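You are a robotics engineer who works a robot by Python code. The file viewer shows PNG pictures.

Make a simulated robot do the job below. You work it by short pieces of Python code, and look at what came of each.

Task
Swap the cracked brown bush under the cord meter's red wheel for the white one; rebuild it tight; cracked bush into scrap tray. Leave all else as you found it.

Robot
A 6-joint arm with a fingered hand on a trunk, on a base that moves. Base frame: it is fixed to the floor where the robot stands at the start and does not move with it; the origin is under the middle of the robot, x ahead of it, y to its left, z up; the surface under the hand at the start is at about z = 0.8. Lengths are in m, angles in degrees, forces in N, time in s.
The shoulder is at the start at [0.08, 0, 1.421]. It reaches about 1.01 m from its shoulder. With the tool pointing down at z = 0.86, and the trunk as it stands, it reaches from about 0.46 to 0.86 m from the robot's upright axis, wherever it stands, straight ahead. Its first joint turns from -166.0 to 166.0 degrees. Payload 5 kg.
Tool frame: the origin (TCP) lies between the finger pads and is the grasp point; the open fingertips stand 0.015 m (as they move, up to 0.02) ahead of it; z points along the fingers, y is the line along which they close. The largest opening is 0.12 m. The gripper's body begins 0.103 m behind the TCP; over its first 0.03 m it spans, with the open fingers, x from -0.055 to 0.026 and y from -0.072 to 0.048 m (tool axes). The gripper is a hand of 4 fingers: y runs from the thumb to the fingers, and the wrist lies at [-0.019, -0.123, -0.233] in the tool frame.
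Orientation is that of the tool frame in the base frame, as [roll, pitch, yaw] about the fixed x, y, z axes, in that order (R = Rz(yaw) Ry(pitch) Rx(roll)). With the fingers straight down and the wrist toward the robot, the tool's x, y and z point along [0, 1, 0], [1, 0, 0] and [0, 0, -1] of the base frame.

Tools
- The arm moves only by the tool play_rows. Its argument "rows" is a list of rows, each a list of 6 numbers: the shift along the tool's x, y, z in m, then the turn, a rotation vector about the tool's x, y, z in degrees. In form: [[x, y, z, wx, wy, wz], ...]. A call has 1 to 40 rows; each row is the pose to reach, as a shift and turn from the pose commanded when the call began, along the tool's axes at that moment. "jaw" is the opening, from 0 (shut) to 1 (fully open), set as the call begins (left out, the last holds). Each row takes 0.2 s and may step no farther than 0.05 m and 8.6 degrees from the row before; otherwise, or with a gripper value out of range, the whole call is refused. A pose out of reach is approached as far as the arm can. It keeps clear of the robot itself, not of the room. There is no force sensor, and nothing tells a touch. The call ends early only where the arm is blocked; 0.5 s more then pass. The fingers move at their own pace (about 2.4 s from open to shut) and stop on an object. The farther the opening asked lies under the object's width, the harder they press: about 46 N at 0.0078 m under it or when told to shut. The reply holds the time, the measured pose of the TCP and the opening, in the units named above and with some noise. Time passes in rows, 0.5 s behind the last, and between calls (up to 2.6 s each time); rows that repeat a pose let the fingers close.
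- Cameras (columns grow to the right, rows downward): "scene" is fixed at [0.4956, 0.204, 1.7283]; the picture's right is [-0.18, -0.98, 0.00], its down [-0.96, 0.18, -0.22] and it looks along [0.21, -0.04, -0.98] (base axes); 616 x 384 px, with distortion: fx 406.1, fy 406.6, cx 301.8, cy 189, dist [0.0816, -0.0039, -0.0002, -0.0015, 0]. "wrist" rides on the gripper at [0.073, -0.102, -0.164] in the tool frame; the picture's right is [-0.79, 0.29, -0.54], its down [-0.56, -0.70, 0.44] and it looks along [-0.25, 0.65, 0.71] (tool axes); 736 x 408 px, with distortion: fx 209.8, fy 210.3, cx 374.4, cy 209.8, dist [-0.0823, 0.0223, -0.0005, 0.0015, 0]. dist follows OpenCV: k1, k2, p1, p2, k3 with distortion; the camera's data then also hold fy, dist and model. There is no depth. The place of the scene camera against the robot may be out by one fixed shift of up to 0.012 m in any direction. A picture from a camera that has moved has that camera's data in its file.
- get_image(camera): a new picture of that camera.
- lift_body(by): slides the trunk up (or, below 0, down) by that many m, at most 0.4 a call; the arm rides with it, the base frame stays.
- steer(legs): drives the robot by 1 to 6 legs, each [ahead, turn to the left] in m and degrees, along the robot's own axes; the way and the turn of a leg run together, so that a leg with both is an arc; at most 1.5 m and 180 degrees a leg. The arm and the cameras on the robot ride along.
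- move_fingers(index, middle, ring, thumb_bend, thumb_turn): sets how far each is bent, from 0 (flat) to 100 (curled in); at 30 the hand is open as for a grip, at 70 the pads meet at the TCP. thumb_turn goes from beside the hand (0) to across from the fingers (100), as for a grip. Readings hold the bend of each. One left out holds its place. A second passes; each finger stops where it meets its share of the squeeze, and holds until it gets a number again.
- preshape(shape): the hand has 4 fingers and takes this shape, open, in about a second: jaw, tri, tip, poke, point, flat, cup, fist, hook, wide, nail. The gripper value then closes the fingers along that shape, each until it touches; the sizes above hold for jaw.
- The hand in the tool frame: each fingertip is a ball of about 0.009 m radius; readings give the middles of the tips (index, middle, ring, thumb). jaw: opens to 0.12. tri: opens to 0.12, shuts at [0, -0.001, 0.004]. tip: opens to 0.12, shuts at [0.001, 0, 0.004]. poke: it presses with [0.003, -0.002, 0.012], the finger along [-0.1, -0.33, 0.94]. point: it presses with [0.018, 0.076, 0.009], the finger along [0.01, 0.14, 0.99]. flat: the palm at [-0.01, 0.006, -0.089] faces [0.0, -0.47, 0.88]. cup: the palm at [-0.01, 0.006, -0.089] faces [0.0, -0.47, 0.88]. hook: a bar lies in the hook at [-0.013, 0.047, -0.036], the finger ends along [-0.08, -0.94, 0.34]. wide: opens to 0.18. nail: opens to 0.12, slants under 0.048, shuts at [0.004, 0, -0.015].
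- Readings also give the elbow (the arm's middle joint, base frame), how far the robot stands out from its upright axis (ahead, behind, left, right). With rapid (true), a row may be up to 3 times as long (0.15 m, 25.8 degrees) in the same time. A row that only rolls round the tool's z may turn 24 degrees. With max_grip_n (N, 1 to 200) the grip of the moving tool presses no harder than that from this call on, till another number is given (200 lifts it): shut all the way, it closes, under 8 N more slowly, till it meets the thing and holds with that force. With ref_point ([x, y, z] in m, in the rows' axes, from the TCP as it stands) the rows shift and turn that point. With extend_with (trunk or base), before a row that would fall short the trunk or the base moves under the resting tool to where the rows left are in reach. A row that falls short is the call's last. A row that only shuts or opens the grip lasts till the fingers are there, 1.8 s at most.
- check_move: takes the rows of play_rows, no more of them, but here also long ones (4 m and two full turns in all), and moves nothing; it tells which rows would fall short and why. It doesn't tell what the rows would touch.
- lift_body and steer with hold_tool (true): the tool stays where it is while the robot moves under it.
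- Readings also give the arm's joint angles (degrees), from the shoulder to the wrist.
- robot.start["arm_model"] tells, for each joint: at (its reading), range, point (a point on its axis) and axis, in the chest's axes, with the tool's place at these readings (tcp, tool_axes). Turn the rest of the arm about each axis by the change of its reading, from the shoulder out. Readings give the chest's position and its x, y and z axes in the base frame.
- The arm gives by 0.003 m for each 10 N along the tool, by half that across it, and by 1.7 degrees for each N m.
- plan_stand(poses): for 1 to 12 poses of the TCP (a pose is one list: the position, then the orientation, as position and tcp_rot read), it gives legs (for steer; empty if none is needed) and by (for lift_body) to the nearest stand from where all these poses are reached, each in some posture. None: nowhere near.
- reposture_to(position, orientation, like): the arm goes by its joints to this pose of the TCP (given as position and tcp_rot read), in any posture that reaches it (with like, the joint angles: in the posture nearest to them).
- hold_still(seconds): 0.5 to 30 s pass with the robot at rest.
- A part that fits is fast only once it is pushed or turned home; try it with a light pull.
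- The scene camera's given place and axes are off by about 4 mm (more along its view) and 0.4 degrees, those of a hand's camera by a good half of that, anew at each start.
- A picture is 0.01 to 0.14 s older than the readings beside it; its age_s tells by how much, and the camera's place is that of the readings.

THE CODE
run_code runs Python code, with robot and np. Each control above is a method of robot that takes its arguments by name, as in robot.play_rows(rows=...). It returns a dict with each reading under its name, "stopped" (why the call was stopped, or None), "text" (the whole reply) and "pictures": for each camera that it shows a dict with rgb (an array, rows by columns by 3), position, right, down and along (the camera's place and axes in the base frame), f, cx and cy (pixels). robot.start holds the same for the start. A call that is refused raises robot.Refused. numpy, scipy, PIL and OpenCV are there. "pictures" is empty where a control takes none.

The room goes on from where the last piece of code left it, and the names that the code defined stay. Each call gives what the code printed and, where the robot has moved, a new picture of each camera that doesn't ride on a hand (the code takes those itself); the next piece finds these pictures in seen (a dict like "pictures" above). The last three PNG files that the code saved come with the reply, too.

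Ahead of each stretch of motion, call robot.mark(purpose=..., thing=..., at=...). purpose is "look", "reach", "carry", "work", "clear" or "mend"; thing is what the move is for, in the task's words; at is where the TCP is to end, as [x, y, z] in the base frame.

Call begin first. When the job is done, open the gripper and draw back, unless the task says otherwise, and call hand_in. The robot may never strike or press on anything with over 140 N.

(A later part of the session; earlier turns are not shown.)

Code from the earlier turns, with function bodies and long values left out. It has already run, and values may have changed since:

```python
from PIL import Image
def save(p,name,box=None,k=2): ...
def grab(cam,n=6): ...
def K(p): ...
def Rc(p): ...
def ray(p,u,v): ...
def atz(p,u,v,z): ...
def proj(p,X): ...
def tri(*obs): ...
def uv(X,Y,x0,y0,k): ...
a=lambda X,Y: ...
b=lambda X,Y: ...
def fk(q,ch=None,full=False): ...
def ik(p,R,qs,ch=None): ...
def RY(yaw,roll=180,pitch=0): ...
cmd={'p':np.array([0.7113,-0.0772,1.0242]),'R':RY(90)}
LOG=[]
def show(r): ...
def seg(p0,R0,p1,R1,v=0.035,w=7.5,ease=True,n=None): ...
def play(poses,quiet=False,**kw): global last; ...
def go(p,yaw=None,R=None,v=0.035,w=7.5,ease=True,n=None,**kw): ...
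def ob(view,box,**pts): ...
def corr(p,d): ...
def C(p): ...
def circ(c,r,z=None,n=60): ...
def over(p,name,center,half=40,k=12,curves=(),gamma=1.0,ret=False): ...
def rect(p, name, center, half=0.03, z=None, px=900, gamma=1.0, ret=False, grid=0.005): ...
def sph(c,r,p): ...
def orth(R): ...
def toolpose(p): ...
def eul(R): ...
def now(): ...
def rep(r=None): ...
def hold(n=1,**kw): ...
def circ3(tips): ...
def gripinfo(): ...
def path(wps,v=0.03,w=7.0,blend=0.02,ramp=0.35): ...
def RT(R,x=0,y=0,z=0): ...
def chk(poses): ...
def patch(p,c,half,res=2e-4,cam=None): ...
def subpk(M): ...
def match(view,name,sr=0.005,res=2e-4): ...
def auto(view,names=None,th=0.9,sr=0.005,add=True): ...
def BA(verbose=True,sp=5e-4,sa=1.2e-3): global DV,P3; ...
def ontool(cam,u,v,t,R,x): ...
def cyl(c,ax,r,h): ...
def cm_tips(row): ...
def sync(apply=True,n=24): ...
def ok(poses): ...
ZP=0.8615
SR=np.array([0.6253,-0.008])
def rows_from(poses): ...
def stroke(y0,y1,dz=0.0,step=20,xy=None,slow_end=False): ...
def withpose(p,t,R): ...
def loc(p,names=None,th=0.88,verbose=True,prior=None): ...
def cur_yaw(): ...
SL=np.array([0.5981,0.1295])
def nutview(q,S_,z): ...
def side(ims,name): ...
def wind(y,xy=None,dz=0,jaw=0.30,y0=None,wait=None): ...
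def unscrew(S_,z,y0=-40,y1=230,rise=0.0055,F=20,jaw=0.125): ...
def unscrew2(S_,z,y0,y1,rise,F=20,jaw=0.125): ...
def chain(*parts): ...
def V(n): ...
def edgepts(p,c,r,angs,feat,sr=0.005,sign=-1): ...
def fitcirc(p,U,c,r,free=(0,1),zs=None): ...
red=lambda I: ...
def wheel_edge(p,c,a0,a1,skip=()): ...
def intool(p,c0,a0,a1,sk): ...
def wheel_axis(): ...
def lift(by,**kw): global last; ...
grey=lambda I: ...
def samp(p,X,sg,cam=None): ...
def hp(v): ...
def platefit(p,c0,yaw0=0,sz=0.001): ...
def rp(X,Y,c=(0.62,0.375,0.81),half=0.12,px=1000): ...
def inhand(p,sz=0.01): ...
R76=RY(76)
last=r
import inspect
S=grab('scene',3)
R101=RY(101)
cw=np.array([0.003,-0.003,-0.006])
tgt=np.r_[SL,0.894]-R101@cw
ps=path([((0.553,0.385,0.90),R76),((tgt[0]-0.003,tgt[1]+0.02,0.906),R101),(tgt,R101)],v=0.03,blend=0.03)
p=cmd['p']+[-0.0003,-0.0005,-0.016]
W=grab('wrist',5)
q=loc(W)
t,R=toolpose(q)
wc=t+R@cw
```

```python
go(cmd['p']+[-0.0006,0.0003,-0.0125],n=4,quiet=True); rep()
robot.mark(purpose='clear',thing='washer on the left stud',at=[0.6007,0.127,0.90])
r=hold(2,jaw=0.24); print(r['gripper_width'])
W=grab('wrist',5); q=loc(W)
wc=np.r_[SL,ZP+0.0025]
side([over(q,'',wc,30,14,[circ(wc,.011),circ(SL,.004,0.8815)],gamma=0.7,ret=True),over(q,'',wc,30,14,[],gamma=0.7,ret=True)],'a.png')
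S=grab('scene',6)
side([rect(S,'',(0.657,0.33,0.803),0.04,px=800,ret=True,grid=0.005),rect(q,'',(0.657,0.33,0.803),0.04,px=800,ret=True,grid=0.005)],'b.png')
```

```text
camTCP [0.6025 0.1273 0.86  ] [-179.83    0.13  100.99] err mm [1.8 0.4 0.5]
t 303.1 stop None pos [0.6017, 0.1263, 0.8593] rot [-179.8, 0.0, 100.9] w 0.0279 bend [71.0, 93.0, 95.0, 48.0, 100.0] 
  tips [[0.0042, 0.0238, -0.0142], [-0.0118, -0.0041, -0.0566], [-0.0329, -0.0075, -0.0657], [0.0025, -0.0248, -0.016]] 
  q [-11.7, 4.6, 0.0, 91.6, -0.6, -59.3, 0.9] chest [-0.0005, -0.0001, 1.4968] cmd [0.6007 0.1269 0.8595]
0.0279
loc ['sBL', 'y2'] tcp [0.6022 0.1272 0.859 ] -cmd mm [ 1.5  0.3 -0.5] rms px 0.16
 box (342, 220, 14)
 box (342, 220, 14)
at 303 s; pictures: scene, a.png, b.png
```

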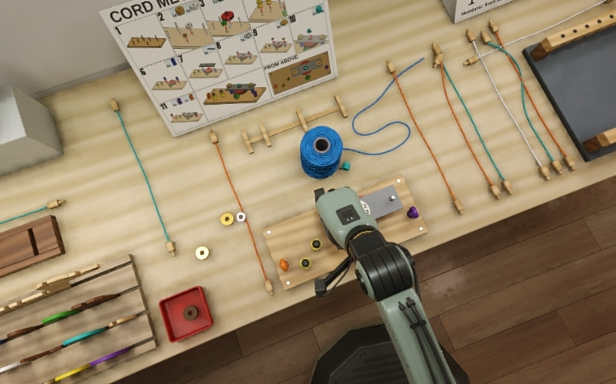

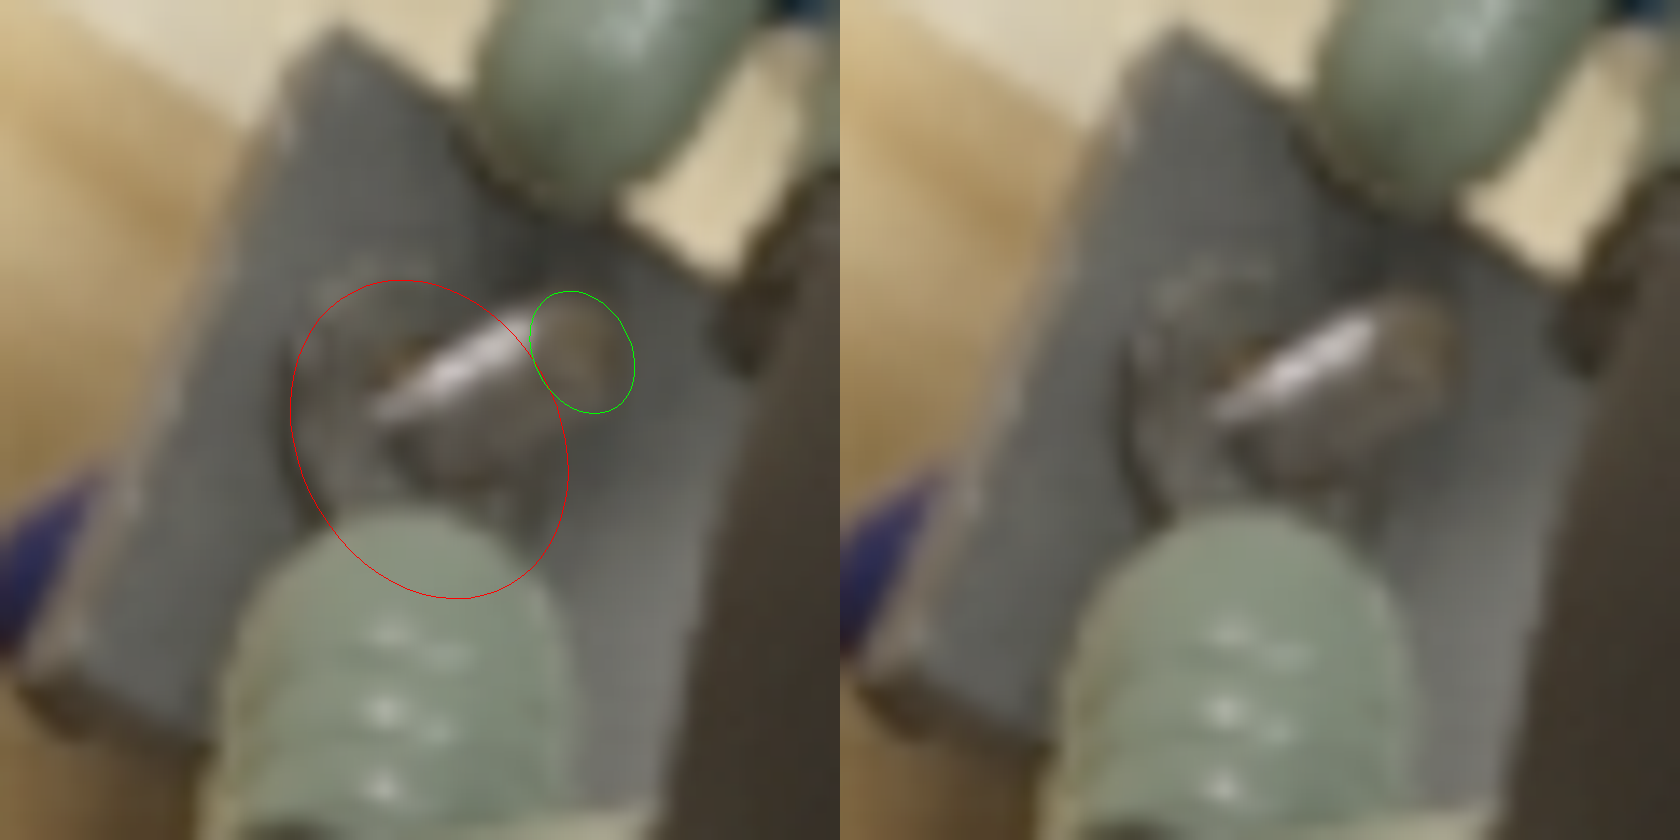

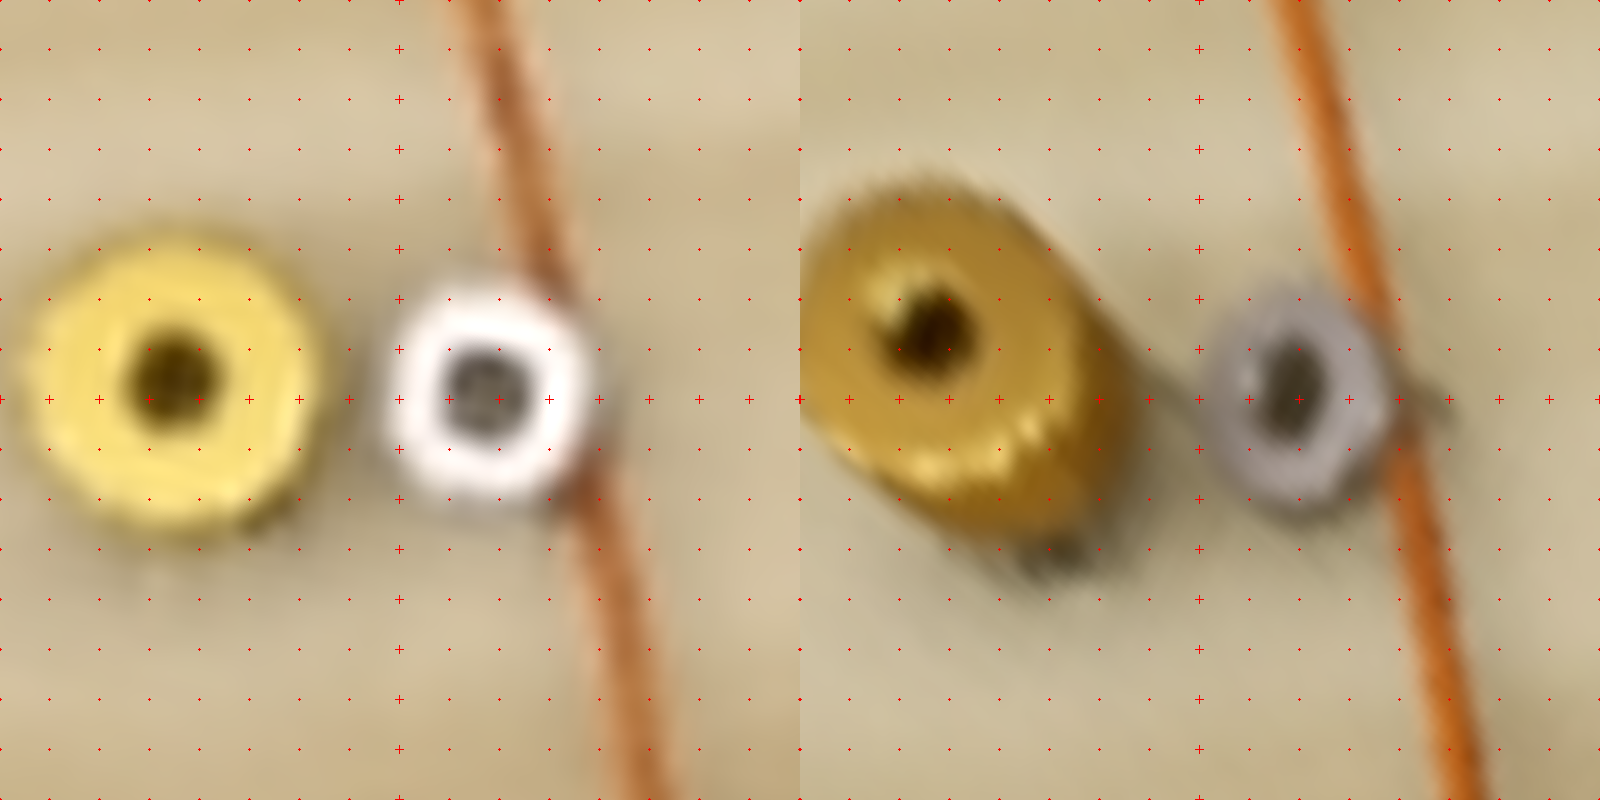

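```python
for p_,R_,r_ in LOG[-12:]:
    print(r_['clock'],np.round(p_,4),np.round(eul(R_),0),r_['position'],r_['gripper_width'],r_['fingertips'][0],r_['fingertips'][3])
```

```text
281.7 [0.6102 0.058  0.8628] [180.   0. 101.] [0.6111, 0.0584, 0.8633] 0.0484 [0.0109, 0.0331, 0.0047] [0.0002, -0.0347, 0.003]
282.4 [0.613  0.0576 0.8628] [180.   0. 101.] [0.6127, 0.0576, 0.8629] 0.0484 [0.0109, 0.0331, 0.0047] [0.0002, -0.0347, 0.003]
283.9 [0.613  0.0576 0.8628] [180.   0. 101.] [0.613, 0.0575, 0.8632] 0.0608 [0.0106, 0.0389, 0.0055] [0.0005, -0.0404, 0.0022]
285.7 [0.6   0.11  0.915] [180.   0.  98.] [0.6011, 0.1097, 0.9137] 0.0609 [0.0106, 0.0389, 0.0055] [0.0005, -0.0404, 0.0022]
290.7 [0.5511 0.3885 0.804 ] [180.   0.  76.] [0.5511, 0.3877, 0.8059] 0.0334 [0.0032, 0.0261, -0.0152] [0.003, -0.0273, -0.0165]
291.6 [0.5516 0.3894 0.7937] [180.   0.  76.] [0.5537, 0.3905, 0.7945] 0.0337 [0.0032, 0.0261, -0.0152] [0.003, -0.0273, -0.0165]
293.7 [0.5516 0.3894 0.7937] [180.   0.  76.] [0.5525, 0.3899, 0.7937] 0.015 [0.0056, 0.0151, -0.0144] [0.0032, -0.02, -0.0167]
294.9 [0.5516 0.3894 0.816 ] [180.   0.  76.] [0.5513, 0.3883, 0.8163] 0.0144 [0.0038, 0.0144, -0.0143] [0.0032, -0.02, -0.0167]
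299.2 [0.6016 0.1271 0.888 ] [180.   0. 101.] [0.6011, 0.1268, 0.8893] 0.0133 [0.0038, 0.0144, -0.0143] [0.003, -0.02, -0.0167]
300.7 [0.6013 0.1266 0.872 ] [180.   0. 101.] [0.6014, 0.1266, 0.8731] 0.0134 [0.005, 0.0148, -0.0139] [0.003, -0.02, -0.0167]
301.7 [0.6007 0.1269 0.8595] [180.   0. 101.] [0.6016, 0.1264, 0.8593] 0.0134 [0.005, 0.0148, -0.0139] [0.003, -0.02, -0.0167]
303.1 [0.6007 0.1269 0.8595] [180.   0. 101.] [0.6017, 0.1263, 0.8593] 0.0279 [0.0042, 0.0238, -0.0142] [0.0025, -0.0248, -0.016]
at 303 s; pictures: none, as the robot has not moved
```

```python
print('board corner',atz(C(S),527/2,462/2,0.8135))
RB=RY(102.7); WB=np.array([0.6577,0.3212,0.8035])
pB=np.r_[(WB-RB@np.array([0.0025,-0.001,0]))[:2],0.808]; print(pB)
robot.mark(purpose='reach',thing='second washer',at=[float(pB[0]),float(pB[1]),0.7955])
ps=path([(cmd['p']+[0,0,0.04],R101),((0.645,0.27,0.895),RB),(pB+[0,0,0.03],RB),(pB,RB)],v=0.03,blend=0.02)
assert ok(ps); play(ps,jaw=0.28)
W=grab('wrist',5); q=loc(W); t,R=toolpose(q); rep()
tp=np.array(last['fingertips']); B=[t+R@np.r_[tp[i][:2],0] for i in (0,3)]
print(B, (B[0]+B[1])/2)
side([rect(q,'',WB+[0,0,0.001],0.04,px=800,ret=True),over(q,'',WB,40,10,[circ(WB,.011)],gamma=0.8,ret=True)],'a.png')
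```

```text
board corner [0.6139 0.2746 0.8135]
[0.6592 0.319  0.808 ]
t 306.2 stop None pos [0.6595, 0.3177, 0.8084] rot [-179.7, -0.2, 102.6] w 0.0338 bend [70.0, 93.0, 95.0, 48.0, 100.0] 
  tips [[0.0037, 0.0269, -0.0148], [-0.0118, -0.0041, -0.0566], [-0.0328, -0.0071, -0.0653], [0.0032, -0.027, -0.016]] 
  q [-30.3, 26.0, 0.0, 52.2, -15.0, -43.6, 25.3] chest [-0.0006, 0.0001, 1.4968] cmd [0.6592 0.319  0.808 ]
loc: no features
  camTCP [0.6603 0.3191 0.8066] [-179.82    0.    102.71] err mm [ 1.   0.1 -1.4]
[array([0.6857, 0.3286, 0.8065]), array([0.6332, 0.3163, 0.8067])] [0.6594 0.3225 0.8066]
 box (328, 212, 10)
at 306 s; pictures: scene, a.png
```

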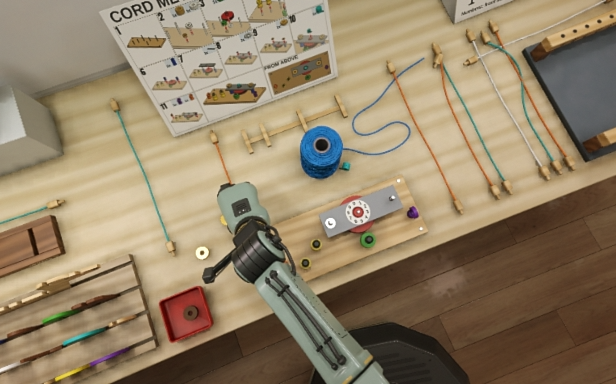

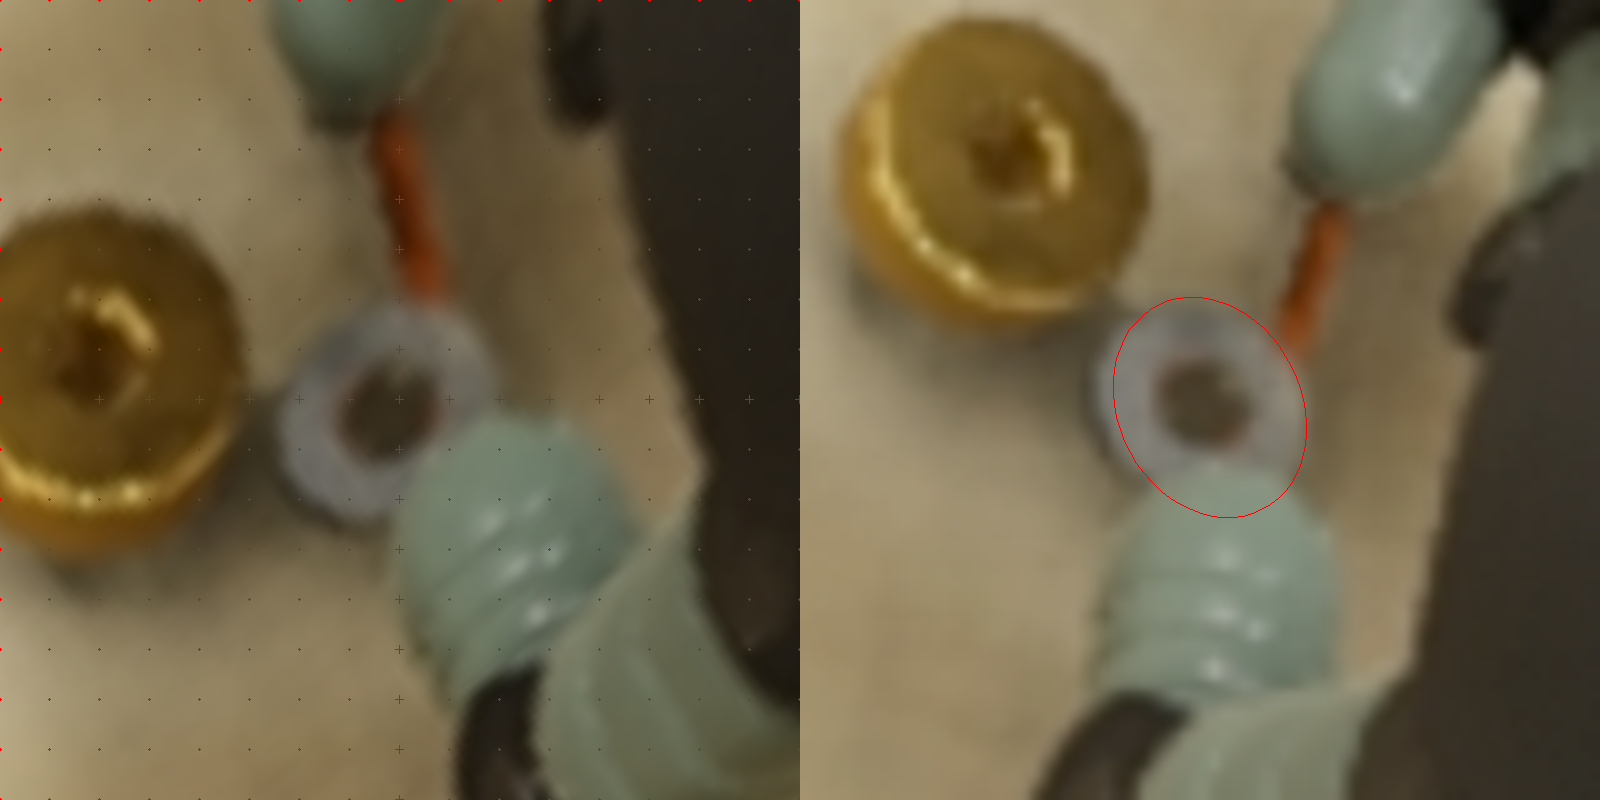

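```python
go([0.6582,0.3187,0.7952],n=3); rep()
r=hold(1,jaw=0,max_grip_n=5); rep()
W=grab('wrist',5); q=W; t,R=toolpose(q)
cw=np.array([0.003,-0.003,-0.006]); wc=t+R@cw
side([over(q,'',wc,40,10,[circ(wc,.011),circ(wc,.00525)],gamma=0.7,ret=True),over(q,'',wc,40,10,[],gamma=0.7,ret=True)],'a.png')
```

```text
t 307.3 stop None pos [0.6595, 0.3171, 0.7946] rot [-179.7, -0.2, 102.7] w 0.0338 bend [70.0, 93.0, 95.0, 48.0, 100.0] 
  tips [[0.0037, 0.0269, -0.0148], [-0.0118, -0.0041, -0.0566], [-0.0328, -0.0071, -0.0653], [0.0032, -0.027, -0.016]] 
  q [-30.2, 26.9, 0.0, 48.5, -15.8, -40.9, 26.4] chest [-0.0004, 0.0001, 1.4968] cmd [0.6582 0.3187 0.7952]
  camTCP [0.6607 0.3175 0.7943] [-179.77   -0.02  102.78] err mm [ 2.5 -1.2 -0.9]
t 308.8 stop None pos [0.6583, 0.3179, 0.796] rot [-179.7, -0.2, 102.7] w 0.0131 bend [74.0, 95.0, 98.0, 48.0, 100.0] 
  tips [[0.0049, 0.0136, -0.0157], [-0.0105, -0.0037, -0.0599], [-0.0328, -0.008, -0.0702], [0.0024, -0.0198, -0.0163]] 
  q [-30.3, 26.7, 0.0, 48.8, -15.8, -41.0, 26.5] chest [-0.0006, 0.0, 1.4968] cmd [0.6582 0.3187 0.7952]
  camTCP [0.6605 0.3181 0.7947] [-179.86   -0.15  102.68] err mm [ 2.3 -0.6 -0.5]
 box (333, 209, 10)
 box (333, 209, 10)
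at 309 s; pictures: scene, a.png
```

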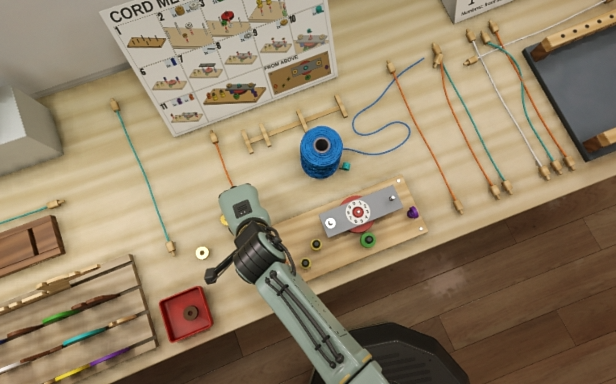

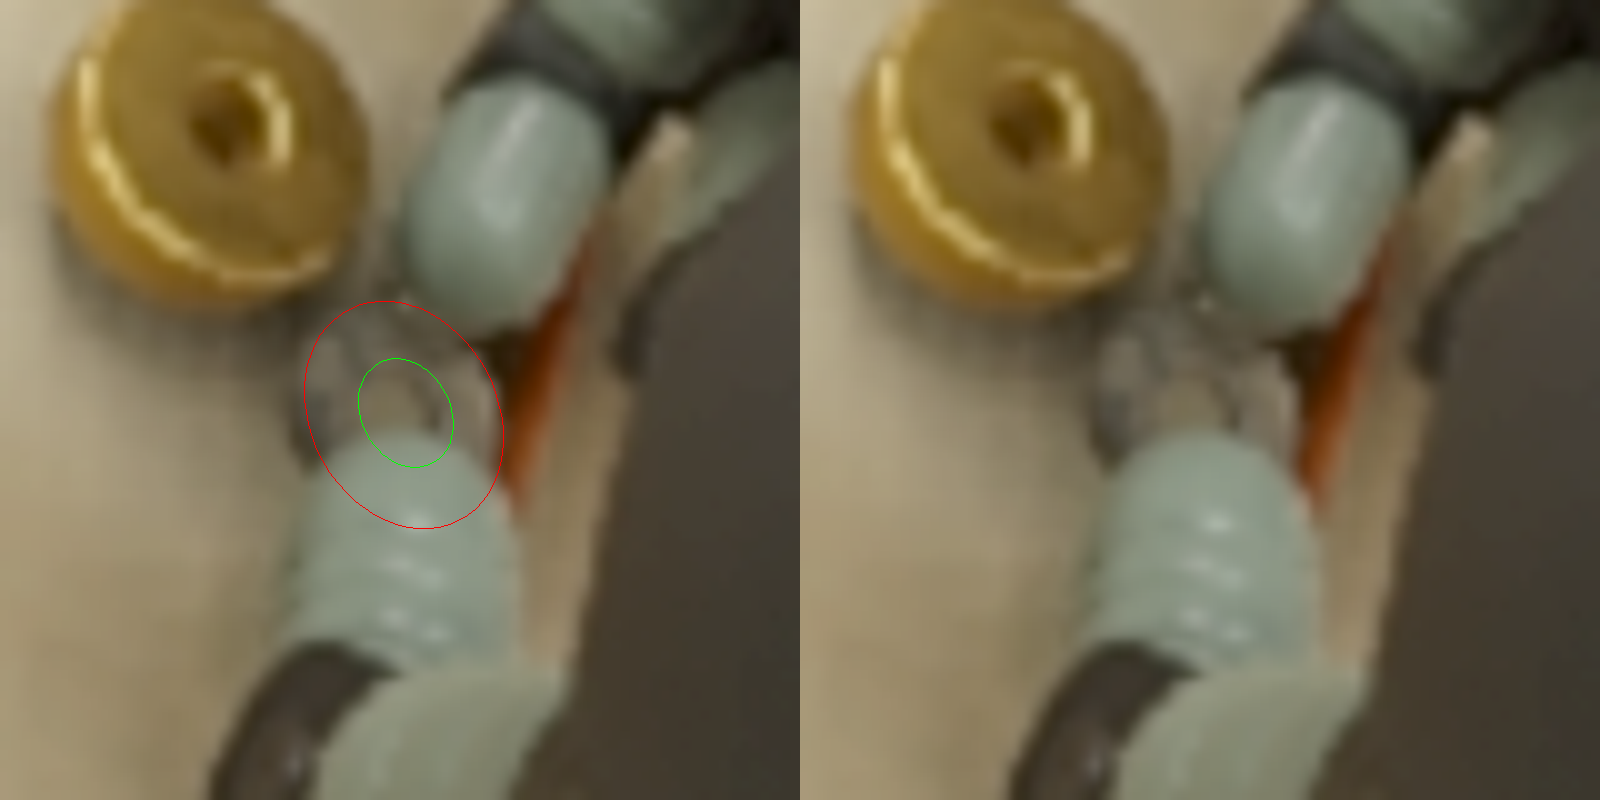

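```python
tgt=np.r_[SR,0.894]-R101@cw
robot.mark(purpose='carry',thing='second washer onto the right stud',at=[float(v) for v in tgt])
go(cmd['p']+[0,0,0.028],n=4,ease=False)
W=grab('wrist',5); q=W; t,R=toolpose(q); wc=t+R@cw
side([over(q,'',wc,40,10,[circ(wc,.011),circ(wc,.00525)],gamma=0.7,ret=True),over(q,'',wc,40,10,[],gamma=0.7,ret=True)],'a.png')
```

```text
t 310.1 stop None pos [0.6591, 0.3187, 0.8236] rot [-179.8, -0.2, 102.7] w 0.0115 bend [74.0, 99.0, 100.0, 48.0, 100.0] 
  tips [[0.0045, 0.0134, -0.0138], [-0.0113, -0.0028, -0.0671], [-0.0326, -0.0062, -0.0753], [0.0024, -0.0198, -0.0163]] 
  q [-30.4, 24.9, 0.0, 56.7, -14.3, -46.9, 24.3] chest [-0.0008, -0.0002, 1.4968] cmd [0.6582 0.3187 0.8232]
 box (333, 209, 10)
 box (333, 209, 10)
at 310 s; pictures: scene, a.png
```

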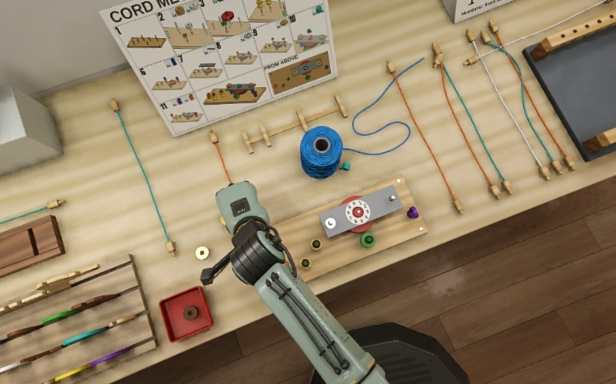

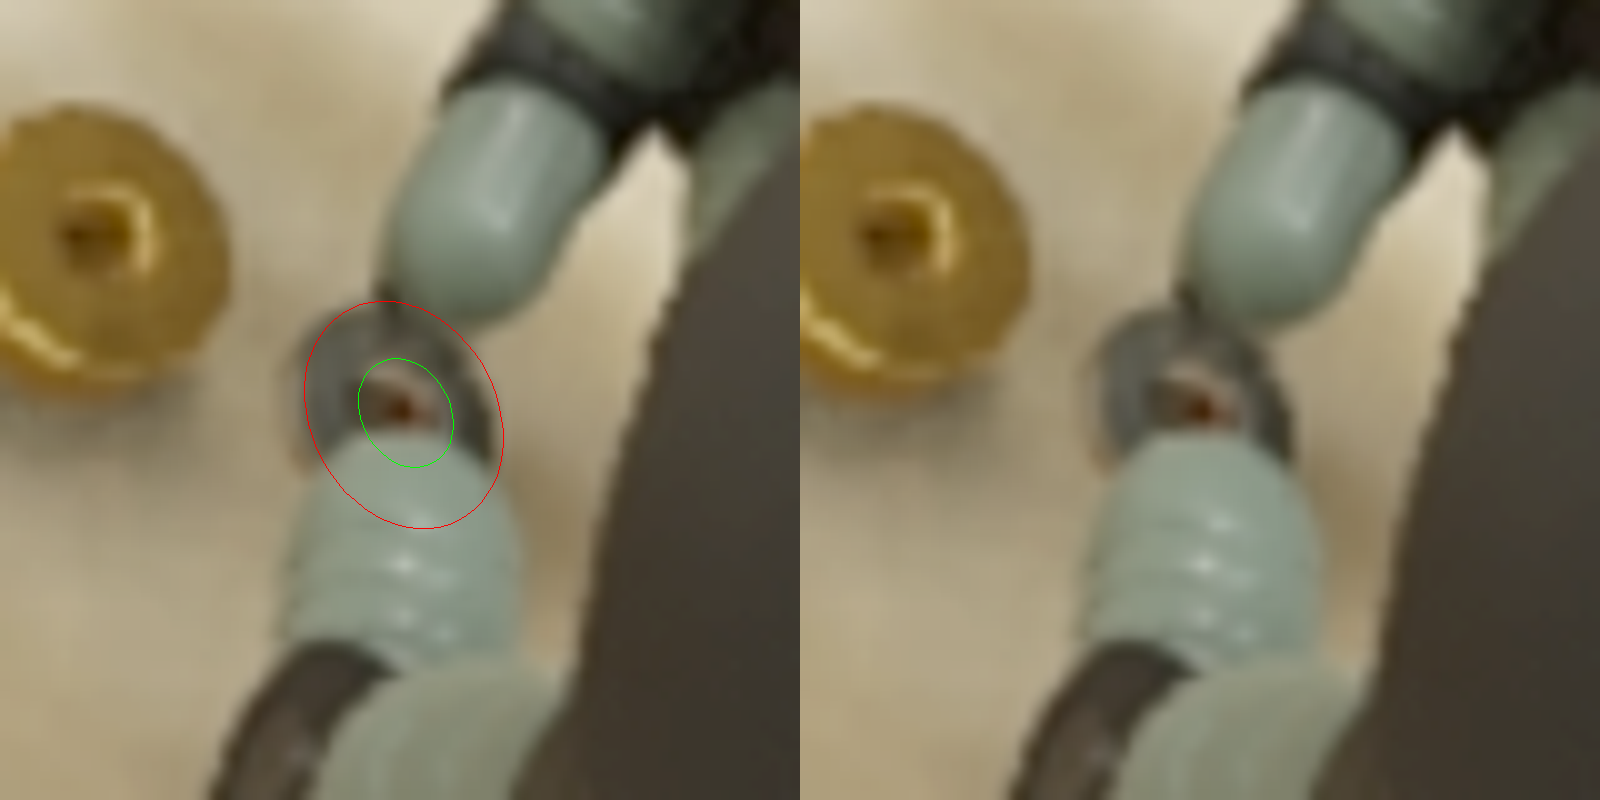

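```python
cw=np.array([0.0035,-0.003,-0.006])
tgt=np.r_[SR,0.892]-R101@cw+[-0.001,0,0]
ps=path([((0.652,0.305,0.90),RB),((0.625,0.14,0.91),R101),((tgt[0],tgt[1]+0.012,0.905),R101),(tgt,R101)],v=0.03,blend=0.025)
assert ok(ps); play(ps)
W=grab('wrist',5); q=loc(W); t,R=toolpose(q); rep()
wc=t+R@cw; print('washer',wc,'SR',SR)
side([over(q,'',wc,30,14,[circ(wc,.011),circ(wc,.00525),circ(SR,.004,0.8815),circ(SR,.004,ZP)],gamma=0.7,ret=True),over(q,'',wc,30,14,[],gamma=0.7,ret=True)],'a.png')
Image.fromarray(W['rgb']).resize((1472,816),Image.BICUBIC).save('W.png')
```

```text
t 313.9 stop None pos [0.6282, -0.0109, 0.887] rot [179.9, 0.2, 101.0] w 0.011 bend [74.0, 99.0, 100.0, 48.0, 100.0] 
  tips [[0.0045, 0.0134, -0.0138], [-0.0113, -0.0028, -0.0671], [-0.0326, -0.0062, -0.0753], [0.0024, -0.0198, -0.0163]] 
  q [7.0, 7.7, 0.0, 92.3, 11.8, -64.8, -19.8] chest [-0.0006, -0.0002, 1.4968] cmd [ 0.6279 -0.0109  0.886 ]
loc ['sTL', 'sBR', 'spool', 'y1', 'gcap'] tcp [ 0.629  -0.0096  0.8861] -cmd mm [1.1 1.2 0.1] rms px 0.23
  camTCP [ 0.6292 -0.0099  0.8847] [-179.91    0.22  101.18] err mm [ 1.3  1.  -1.3]
washer [ 0.6254 -0.0067  0.892 ] SR [ 0.6253 -0.008 ]
 box (342, 219, 14)
 box (342, 219, 14)
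at 314 s; pictures: scene, a.png, W.png
```

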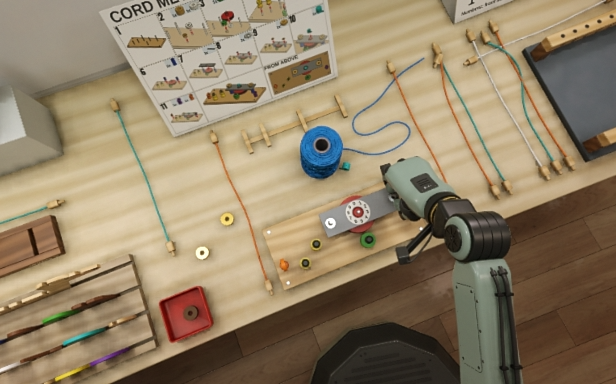

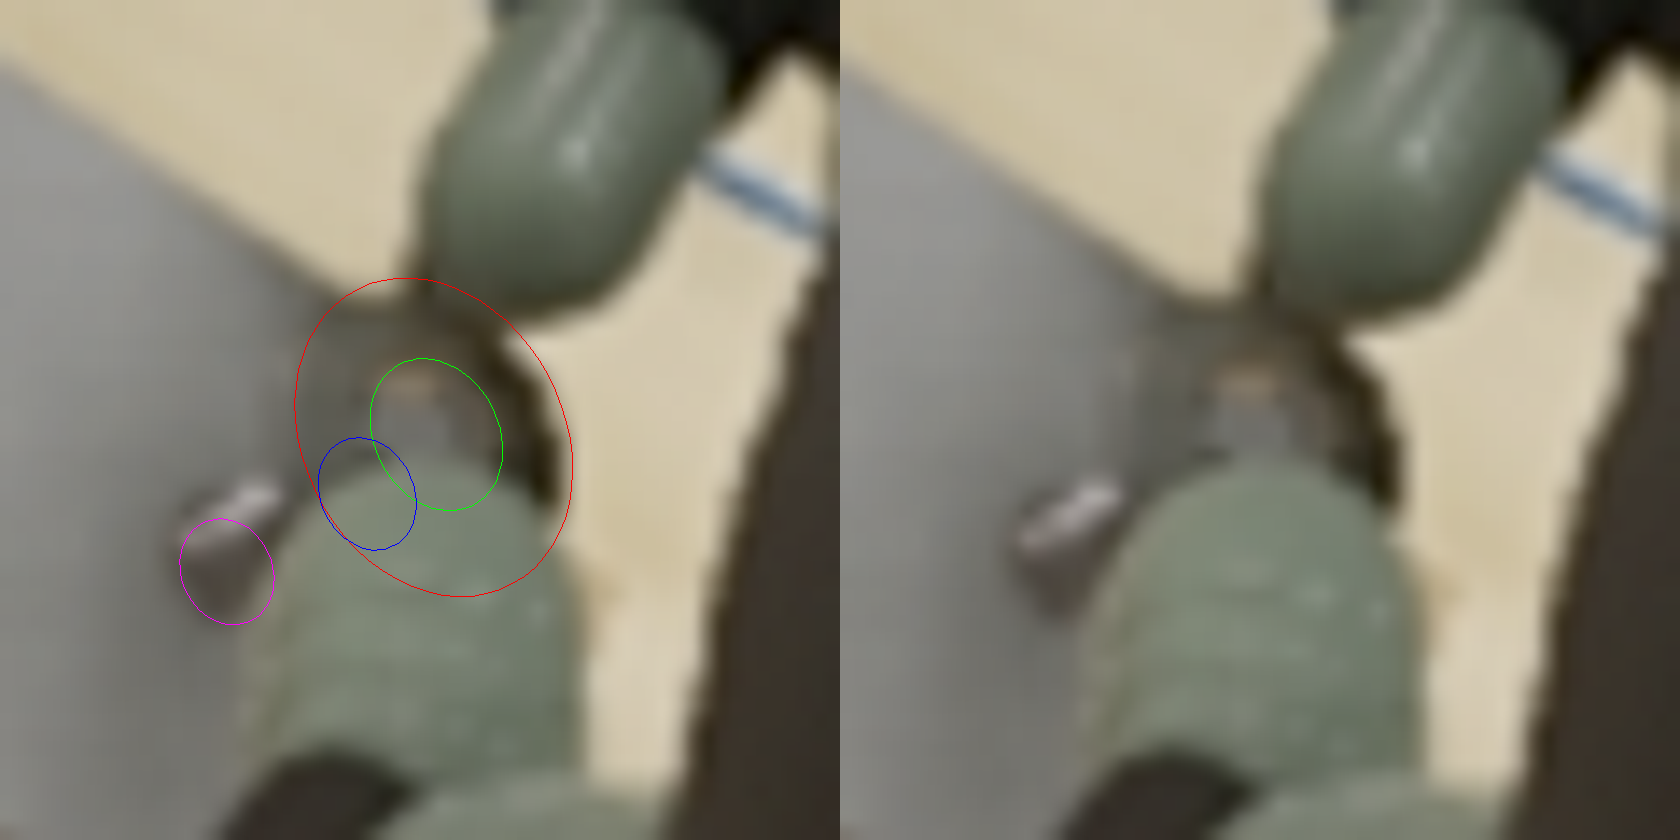

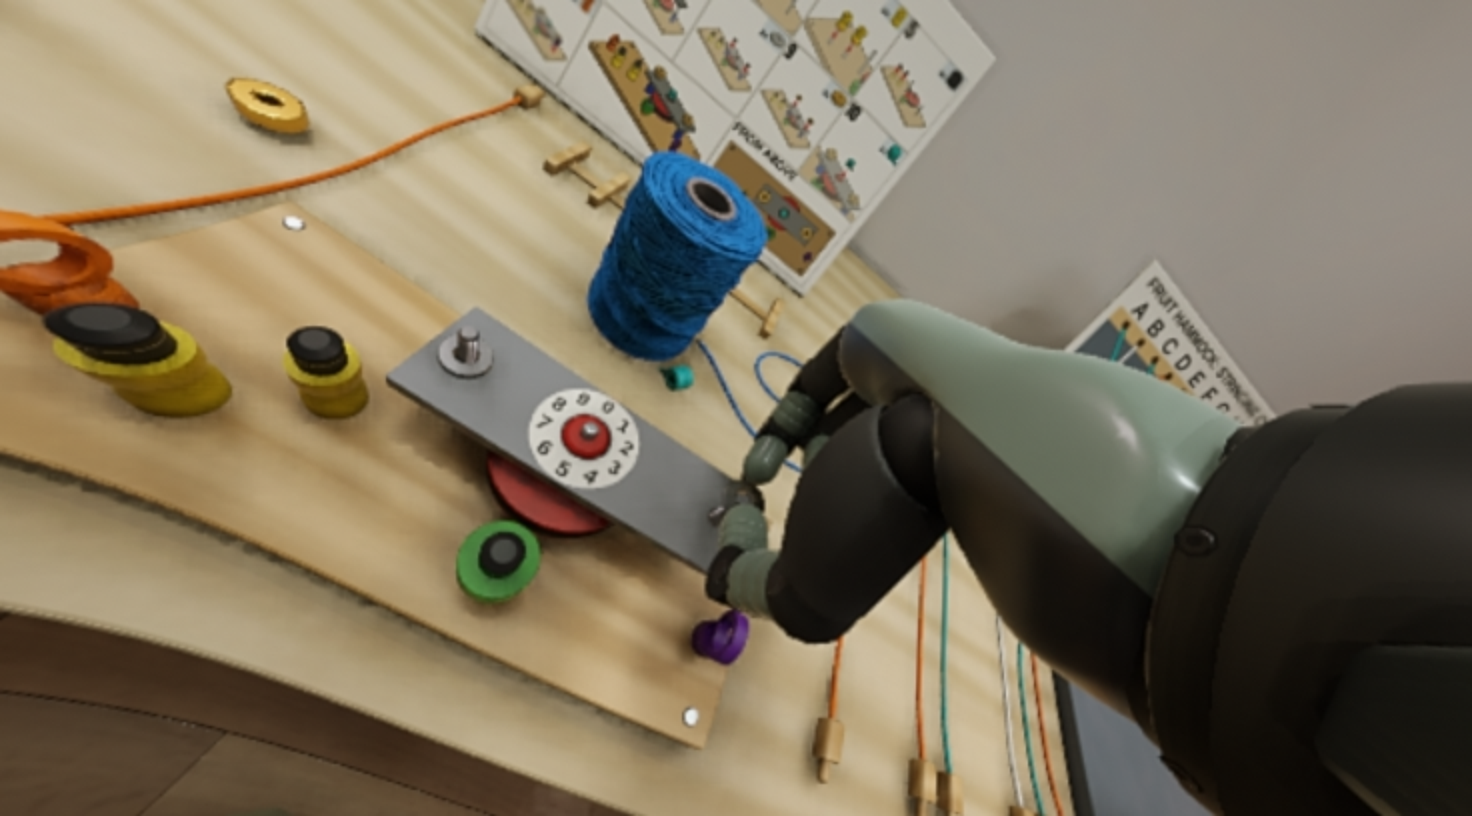

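```python
go(cmd['p']+[0.0001,-0.0015,-0.014],n=5)
W=grab('wrist',5); q=loc(W); t,R=toolpose(q); rep()
wc=t+R@cw; print('washer',wc,'SR',SR)
side([over(q,'',wc,30,14,[circ(wc,.011),circ(wc,.00525),circ(SR,.004,0.8815),circ(SR,.004,ZP)],gamma=0.7,ret=True),over(q,'',wc,30,14,[],gamma=0.7,ret=True)],'a.png')
```

```text
t 315.3 stop None pos [0.6281, -0.0127, 0.8717] rot [179.9, 0.3, 101.0] w 0.011 bend [74.0, 99.0, 100.0, 48.0, 100.0] 
  tips [[0.0045, 0.0134, -0.0138], [-0.0113, -0.0028, -0.0671], [-0.0326, -0.0062, -0.0753], [0.0024, -0.0198, -0.0163]] 
  q [7.2, 7.7, 0.0, 89.8, 12.1, -62.4, -20.6] chest [-0.0005, -0.0001, 1.4968] cmd [ 0.628  -0.0124  0.872 ]
loc ['sTL', 'sBR', 'spool', 'gcap'] tcp [ 0.6295 -0.0113  0.8717] -cmd mm [ 1.5  1.1 -0.3] rms px 0.24
  camTCP [ 0.6296 -0.012   0.8707] [-179.98    0.28  101.15] err mm [ 1.6  0.4 -1.3]
washer [ 0.6259 -0.0084  0.8776] SR [ 0.6253 -0.008 ]
 box (342, 219, 14)
 box (342, 219, 14)
at 315 s; pictures: scene, a.png
```

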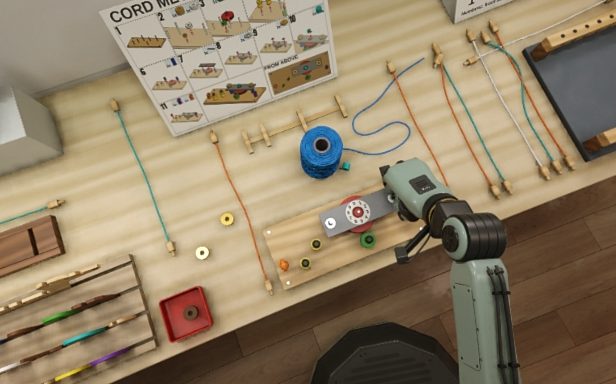

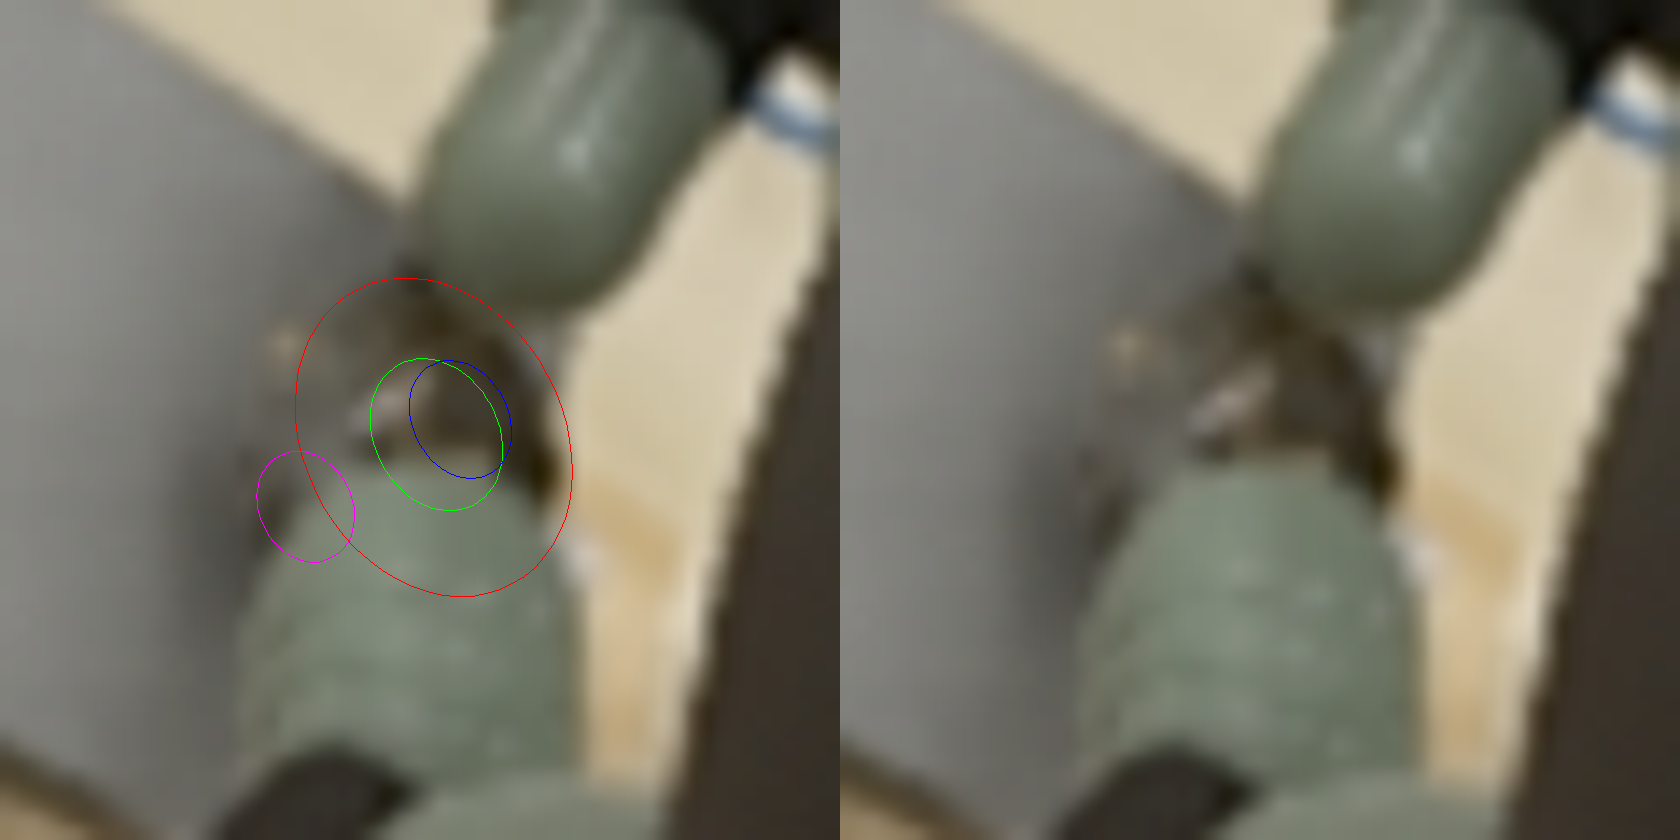

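```python
go(cmd['p']+[-0.0003,0,-0.012],n=4,quiet=True); rep()
robot.mark(purpose='clear',thing='washer on the right stud',at=[0.6277,-0.0124,0.90])
r=hold(2,jaw=0.24)
W=grab('wrist',5); q=loc(W)
wc=np.r_[SR,ZP+0.0025]
side([over(q,'',wc,30,14,[circ(wc,.011),circ(SR,.004,0.8815)],gamma=0.7,ret=True),over(q,'',wc,30,14,[],gamma=0.7,ret=True)],'a.png')
S=grab('scene',8)
side([rect(S,'',(0.5935,0.4157,0.812),0.025,px=800,ret=True),rect(S,'',(0.658,0.3525,0.812),0.025,px=800,ret=True)],'b.png')
for p_,R_,r_ in LOG:
    if r_['shape']=='tri' and (p_[1]>0.2 or p_[2]>0.883) : print(r_['clock'],np.round(p_,4),np.round(eul(R_),0)[2],r_['position'],r_['gripper_width'],(np.array(r_['fingertips'])[[0,1,3]]*1e3).round(1).tolist())
```

```text
camTCP [ 0.6279 -0.0119  0.8592] [179.99   0.32 101.13] err mm [ 0.2  0.4 -0.8]
t 317.9 stop None pos [0.6272, -0.0138, 0.8607] rot [179.9, 0.3, 101.0] w 0.0292 bend [71.0, 93.0, 95.0, 48.0, 100.0] 
  tips [[0.004, 0.0239, -0.0148], [-0.0106, -0.0056, -0.0558], [-0.0328, -0.0075, -0.0656], [0.0032, -0.0251, -0.0164]] 
  q [7.2, 7.6, 0.0, 88.1, 12.3, -60.5, -21.1] chest [-0.0005, -0.0001, 1.4968] cmd [ 0.6277 -0.0124  0.86  ]
loc ['sTL', 'sBR', 'spool', 'gcap'] tcp [ 0.6285 -0.0114  0.8602] -cmd mm [0.8 1.  0.2] rms px 0.23
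 box (341, 219, 14)
 box (341, 219, 14)
2.8 [0.613 0.062 0.975] 102.0 [0.6126, 0.061, 0.9762] 0.0523 [[11.1, 35.6, 5.3], [-10.9, 35.5, 4.3], [-0.1, -35.8, 4.4]]
9.7 [0.6133 0.0682 0.915 ] 102.0 [0.6119, 0.0699, 0.9155] 0.0 [[7.8, -10.2, 0.2], [-10.1, 14.7, 6.4], [-2.9, -8.4, 1.3]]
14.0 [0.68 0.39 0.85] 110.0 [0.6784, 0.3898, 0.8509] 0.0 [[8.8, -4.1, 0.6], [-10.4, 6.4, 4.4], [-1.9, 1.1, -1.0]]
35.3 [0.601  0.1299 0.905 ] -25.0 [0.6145, 0.1518, 0.9233] 0.035 [[11.1, 26.9, 5.3], [-11.0, 26.9, 5.0], [-0.2, -29.2, 4.1]]
63.0 [0.5981 0.1295 0.884 ] -145.0 [0.5982, 0.1279, 0.8812] 0.0199 [[12.0, 17.0, 3.9], [-11.8, 17.1, 4.6], [-0.4, -20.6, 3.3]]
73.0 [0.5981 0.1295 0.8853] -145.0 [0.5993, 0.1261, 0.8827] 0.0206 [[11.0, 18.1, 4.6], [-11.2, 19.0, 3.9], [0.1, -20.3, 4.0]]
83.1 [0.5981 0.1295 0.8866] -145.0 [0.5982, 0.1275, 0.8834] 0.0203 [[10.1, 17.2, 4.1], [-12.3, 16.8, 4.6], [0.4, -19.5, 3.1]]
93.1 [0.5981 0.1295 0.8878] -145.0 [0.5998, 0.1284, 0.8852] 0.0197 [[12.3, 18.4, 4.2], [-12.0, 18.0, 3.5], [0.5, -20.0, 4.0]]
94.8 [0.5981 0.1295 0.8878] -145.0 [0.5983, 0.1285, 0.8879] 0.0372 [[11.2, 26.6, 5.3], [-11.8, 27.2, 4.9], [0.1, -29.2, 2.7]]
99.8 [0.5981 0.1295 0.8835] -40.0 [0.597, 0.1291, 0.884] 0.0372 [[11.2, 26.6, 5.3], [-11.8, 27.2, 4.9], [0.1, -29.2, 2.7]]
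101.1 [0.5981 0.1295 0.8835] -40.0 [0.5978, 0.1277, 0.8843] 0.0207 [[10.9, 18.3, 3.8], [-11.0, 17.7, 4.9], [0.8, -21.1, 2.8]]
105.3 [0.5981 0.1295 0.889 ] -130.0 [0.599, 0.1276, 0.8893] 0.0205 [[10.9, 18.0, 5.1], [-11.4, 18.2, 4.4], [-0.8, -21.6, 2.8]]
109.9 [0.5932 0.4178 0.8215] 120.0 [0.5942, 0.4188, 0.8228] 0.0206 [[11.3, 15.7, 3.7], [-11.4, 18.2, 4.4], [-0.8, -21.6, 2.8]]
110.8 [0.5932 0.4178 0.8153] 120.0 [0.5928, 0.4177, 0.8154] 0.0203 [[11.3, 15.7, 3.7], [-11.4, 18.2, 4.4], [-0.8, -21.6, 2.8]]
112.3 [0.5932 0.4178 0.8153] 120.0 [0.5929, 0.4178, 0.8155] 0.0385 [[10.7, 26.8, 3.8], [-11.6, 26.8, 5.6], [-1.0, -29.2, 3.3]]
164.8 [ 0.6253 -0.008   0.8833] -148.0 [0.6253, -0.0106, 0.8843] 0.0208 [[10.0, 17.9, 5.2], [-10.7, 18.4, 5.0], [0.2, -20.4, 3.1]]
170.0 [ 0.6253 -0.008   0.8834] -45.0 [0.6246, -0.0089, 0.8848] 0.0373 [[11.1, 27.3, 5.0], [-11.1, 27.5, 5.5], [0.8, -28.2, 3.0]]
171.3 [ 0.6253 -0.008   0.8834] -45.0 [0.6247, -0.0088, 0.8843] 0.0219 [[11.8, 17.9, 4.0], [-12.0, 17.8, 4.4], [1.3, -20.9, 2.5]]
175.4 [ 0.6253 -0.008   0.8888] -148.0 [0.6245, -0.0089, 0.8882] 0.0193 [[11.9, 16.1, 3.4], [-12.0, 19.4, 4.9], [-1.4, -21.1, 3.3]]
180.1 [0.6568 0.3542 0.8205] 120.0 [0.657, 0.355, 0.8221] 0.0202 [[11.9, 16.1, 3.4], [-10.7, 18.6, 4.3], [-0.6, -21.4, 2.2]]
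181.0 [0.6568 0.3542 0.8152] 120.0 [0.6565, 0.3527, 0.8161] 0.0202 [[11.9, 16.1, 3.4], [-10.7, 18.6, 4.3], [-0.6, -21.4, 2.2]]
182.5 [0.6568 0.3542 0.8152] 120.0 [0.6566, 0.3529, 0.8159] 0.041 [[10.4, 28.3, 5.0], [-10.9, 29.3, 5.4], [0.1, -30.2, 3.1]]
189.3 [0.613  0.0582 0.8962] 101.0 [0.6137, 0.0579, 0.8956] 0.0467 [[10.7, 33.5, 4.6], [-12.2, 31.8, 5.6], [0.1, -33.8, 2.9]]
193.8 [0.6278 0.3808 0.8158] 135.0 [0.6282, 0.3806, 0.8193] 0.0465 [[11.6, 32.0, 5.0], [-11.2, 32.5, 4.9], [-0.7, -34.8, 2.7]]
194.6 [0.6278 0.3808 0.8178] 135.0 [0.628, 0.3802, 0.8161] 0.0525 [[11.2, 35.6, 3.9], [-10.9, 34.9, 5.5], [-1.6, -37.5, 3.7]]
198.2 [0.6107 0.0677 0.9   ] 146.0 [0.6103, 0.0664, 0.9004] 0.0921 [[10.9, 54.9, 5.0], [-11.3, 55.2, 4.6], [-0.3, -57.1, 3.8]]
203.1 [0.6102 0.0677 0.9068] 146.0 [0.6109, 0.066, 0.9072] 0.0714 [[11.4, 44.6, 5.1], [-11.6, 45.8, 4.6], [-0.4, -46.2, 3.5]]
207.2 [0.512 0.347 0.815] 105.0 [0.5128, 0.3456, 0.8154] 0.0712 [[10.6, 44.1, 5.0], [-10.9, 44.9, 5.3], [-0.5, -48.4, 3.1]]
208.9 [0.512 0.347 0.815] 105.0 [0.5127, 0.3455, 0.8155] 0.0915 [[10.7, 55.1, 4.8], [-11.0, 54.8, 4.5], [-1.2, -57.4, 3.6]]
210.9 [0.54  0.27  0.915] 118.0 [0.5394, 0.2704, 0.9171] 0.0912 [[10.7, 55.1, 4.8], [-11.0, 54.8, 4.5], [-1.2, -57.4, 3.6]]
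248.1 [0.5108 0.3435 0.8152] 105.0 [0.5089, 0.3425, 0.8158] 0.0914 [[10.7, 54.8, 5.2], [-11.1, 55.5, 4.9], [0.5, -56.0, 2.8]]
249.2 [0.5118 0.3456 0.8145] 105.0 [0.5095, 0.3439, 0.8137] 0.0728 [[11.1, 45.9, 4.9], [-11.3, 46.4, 3.4], [-0.8, -46.3, 3.1]]
261.3 [0.629 0.379 0.85 ] 135.0 [0.6292, 0.3794, 0.8508] 0.0916 [[11.1, 53.8, 4.5], [-11.3, 53.9, 5.3], [0.3, -55.1, 4.5]]
262.5 [0.629  0.379  0.8178] 135.0 [0.629, 0.3797, 0.8179] 0.0609 [[10.5, 40.2, 5.3], [-10.5, 39.0, 3.8], [1.0, -39.0, 2.8]]
264.0 [0.629  0.379  0.8178] 135.0 [0.6289, 0.3796, 0.8175] 0.036 [[9.8, 21.3, 2.6], [-11.6, 20.4, 0.8], [1.2, -15.3, -0.2]]
268.6 [0.6128 0.058  0.8895] 101.0 [0.6133, 0.0557, 0.8897] 0.0413 [[11.4, 30.8, 5.5], [-11.2, 31.0, 5.2], [-0.1, -31.9, 3.5]]
272.0 [0.6216 0.3745 0.8203] 136.0 [0.622, 0.3742, 0.8199] 0.0612 [[10.9, 38.9, 6.1], [-11.8, 40.3, 5.2], [0.3, -41.1, 2.7]]
273.0 [0.6216 0.3745 0.8216] 136.0 [0.622, 0.3731, 0.8201] 0.0513 [[10.1, 34.3, 3.7], [-10.9, 34.3, 4.6], [-0.4, -36.3, 2.3]]
274.4 [0.6216 0.3745 0.8366] 136.0 [0.6218, 0.3733, 0.8379] 0.0484 [[10.9, 33.1, 4.7], [-11.6, 33.2, 4.2], [0.2, -35.1, 4.0]]
278.1 [0.613  0.0582 0.8908] 101.0 [0.6128, 0.0572, 0.8911] 0.0484 [[10.9, 33.1, 4.7], [-11.0, 33.1, 5.8], [0.2, -34.7, 3.0]]
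285.7 [0.6   0.11  0.915] 98.0 [0.6011, 0.1097, 0.9137] 0.0609 [[10.6, 38.9, 5.5], [-11.1, 40.6, 4.9], [0.5, -40.4, 2.2]]
at 318 s; pictures: scene, a.png, b.png
```

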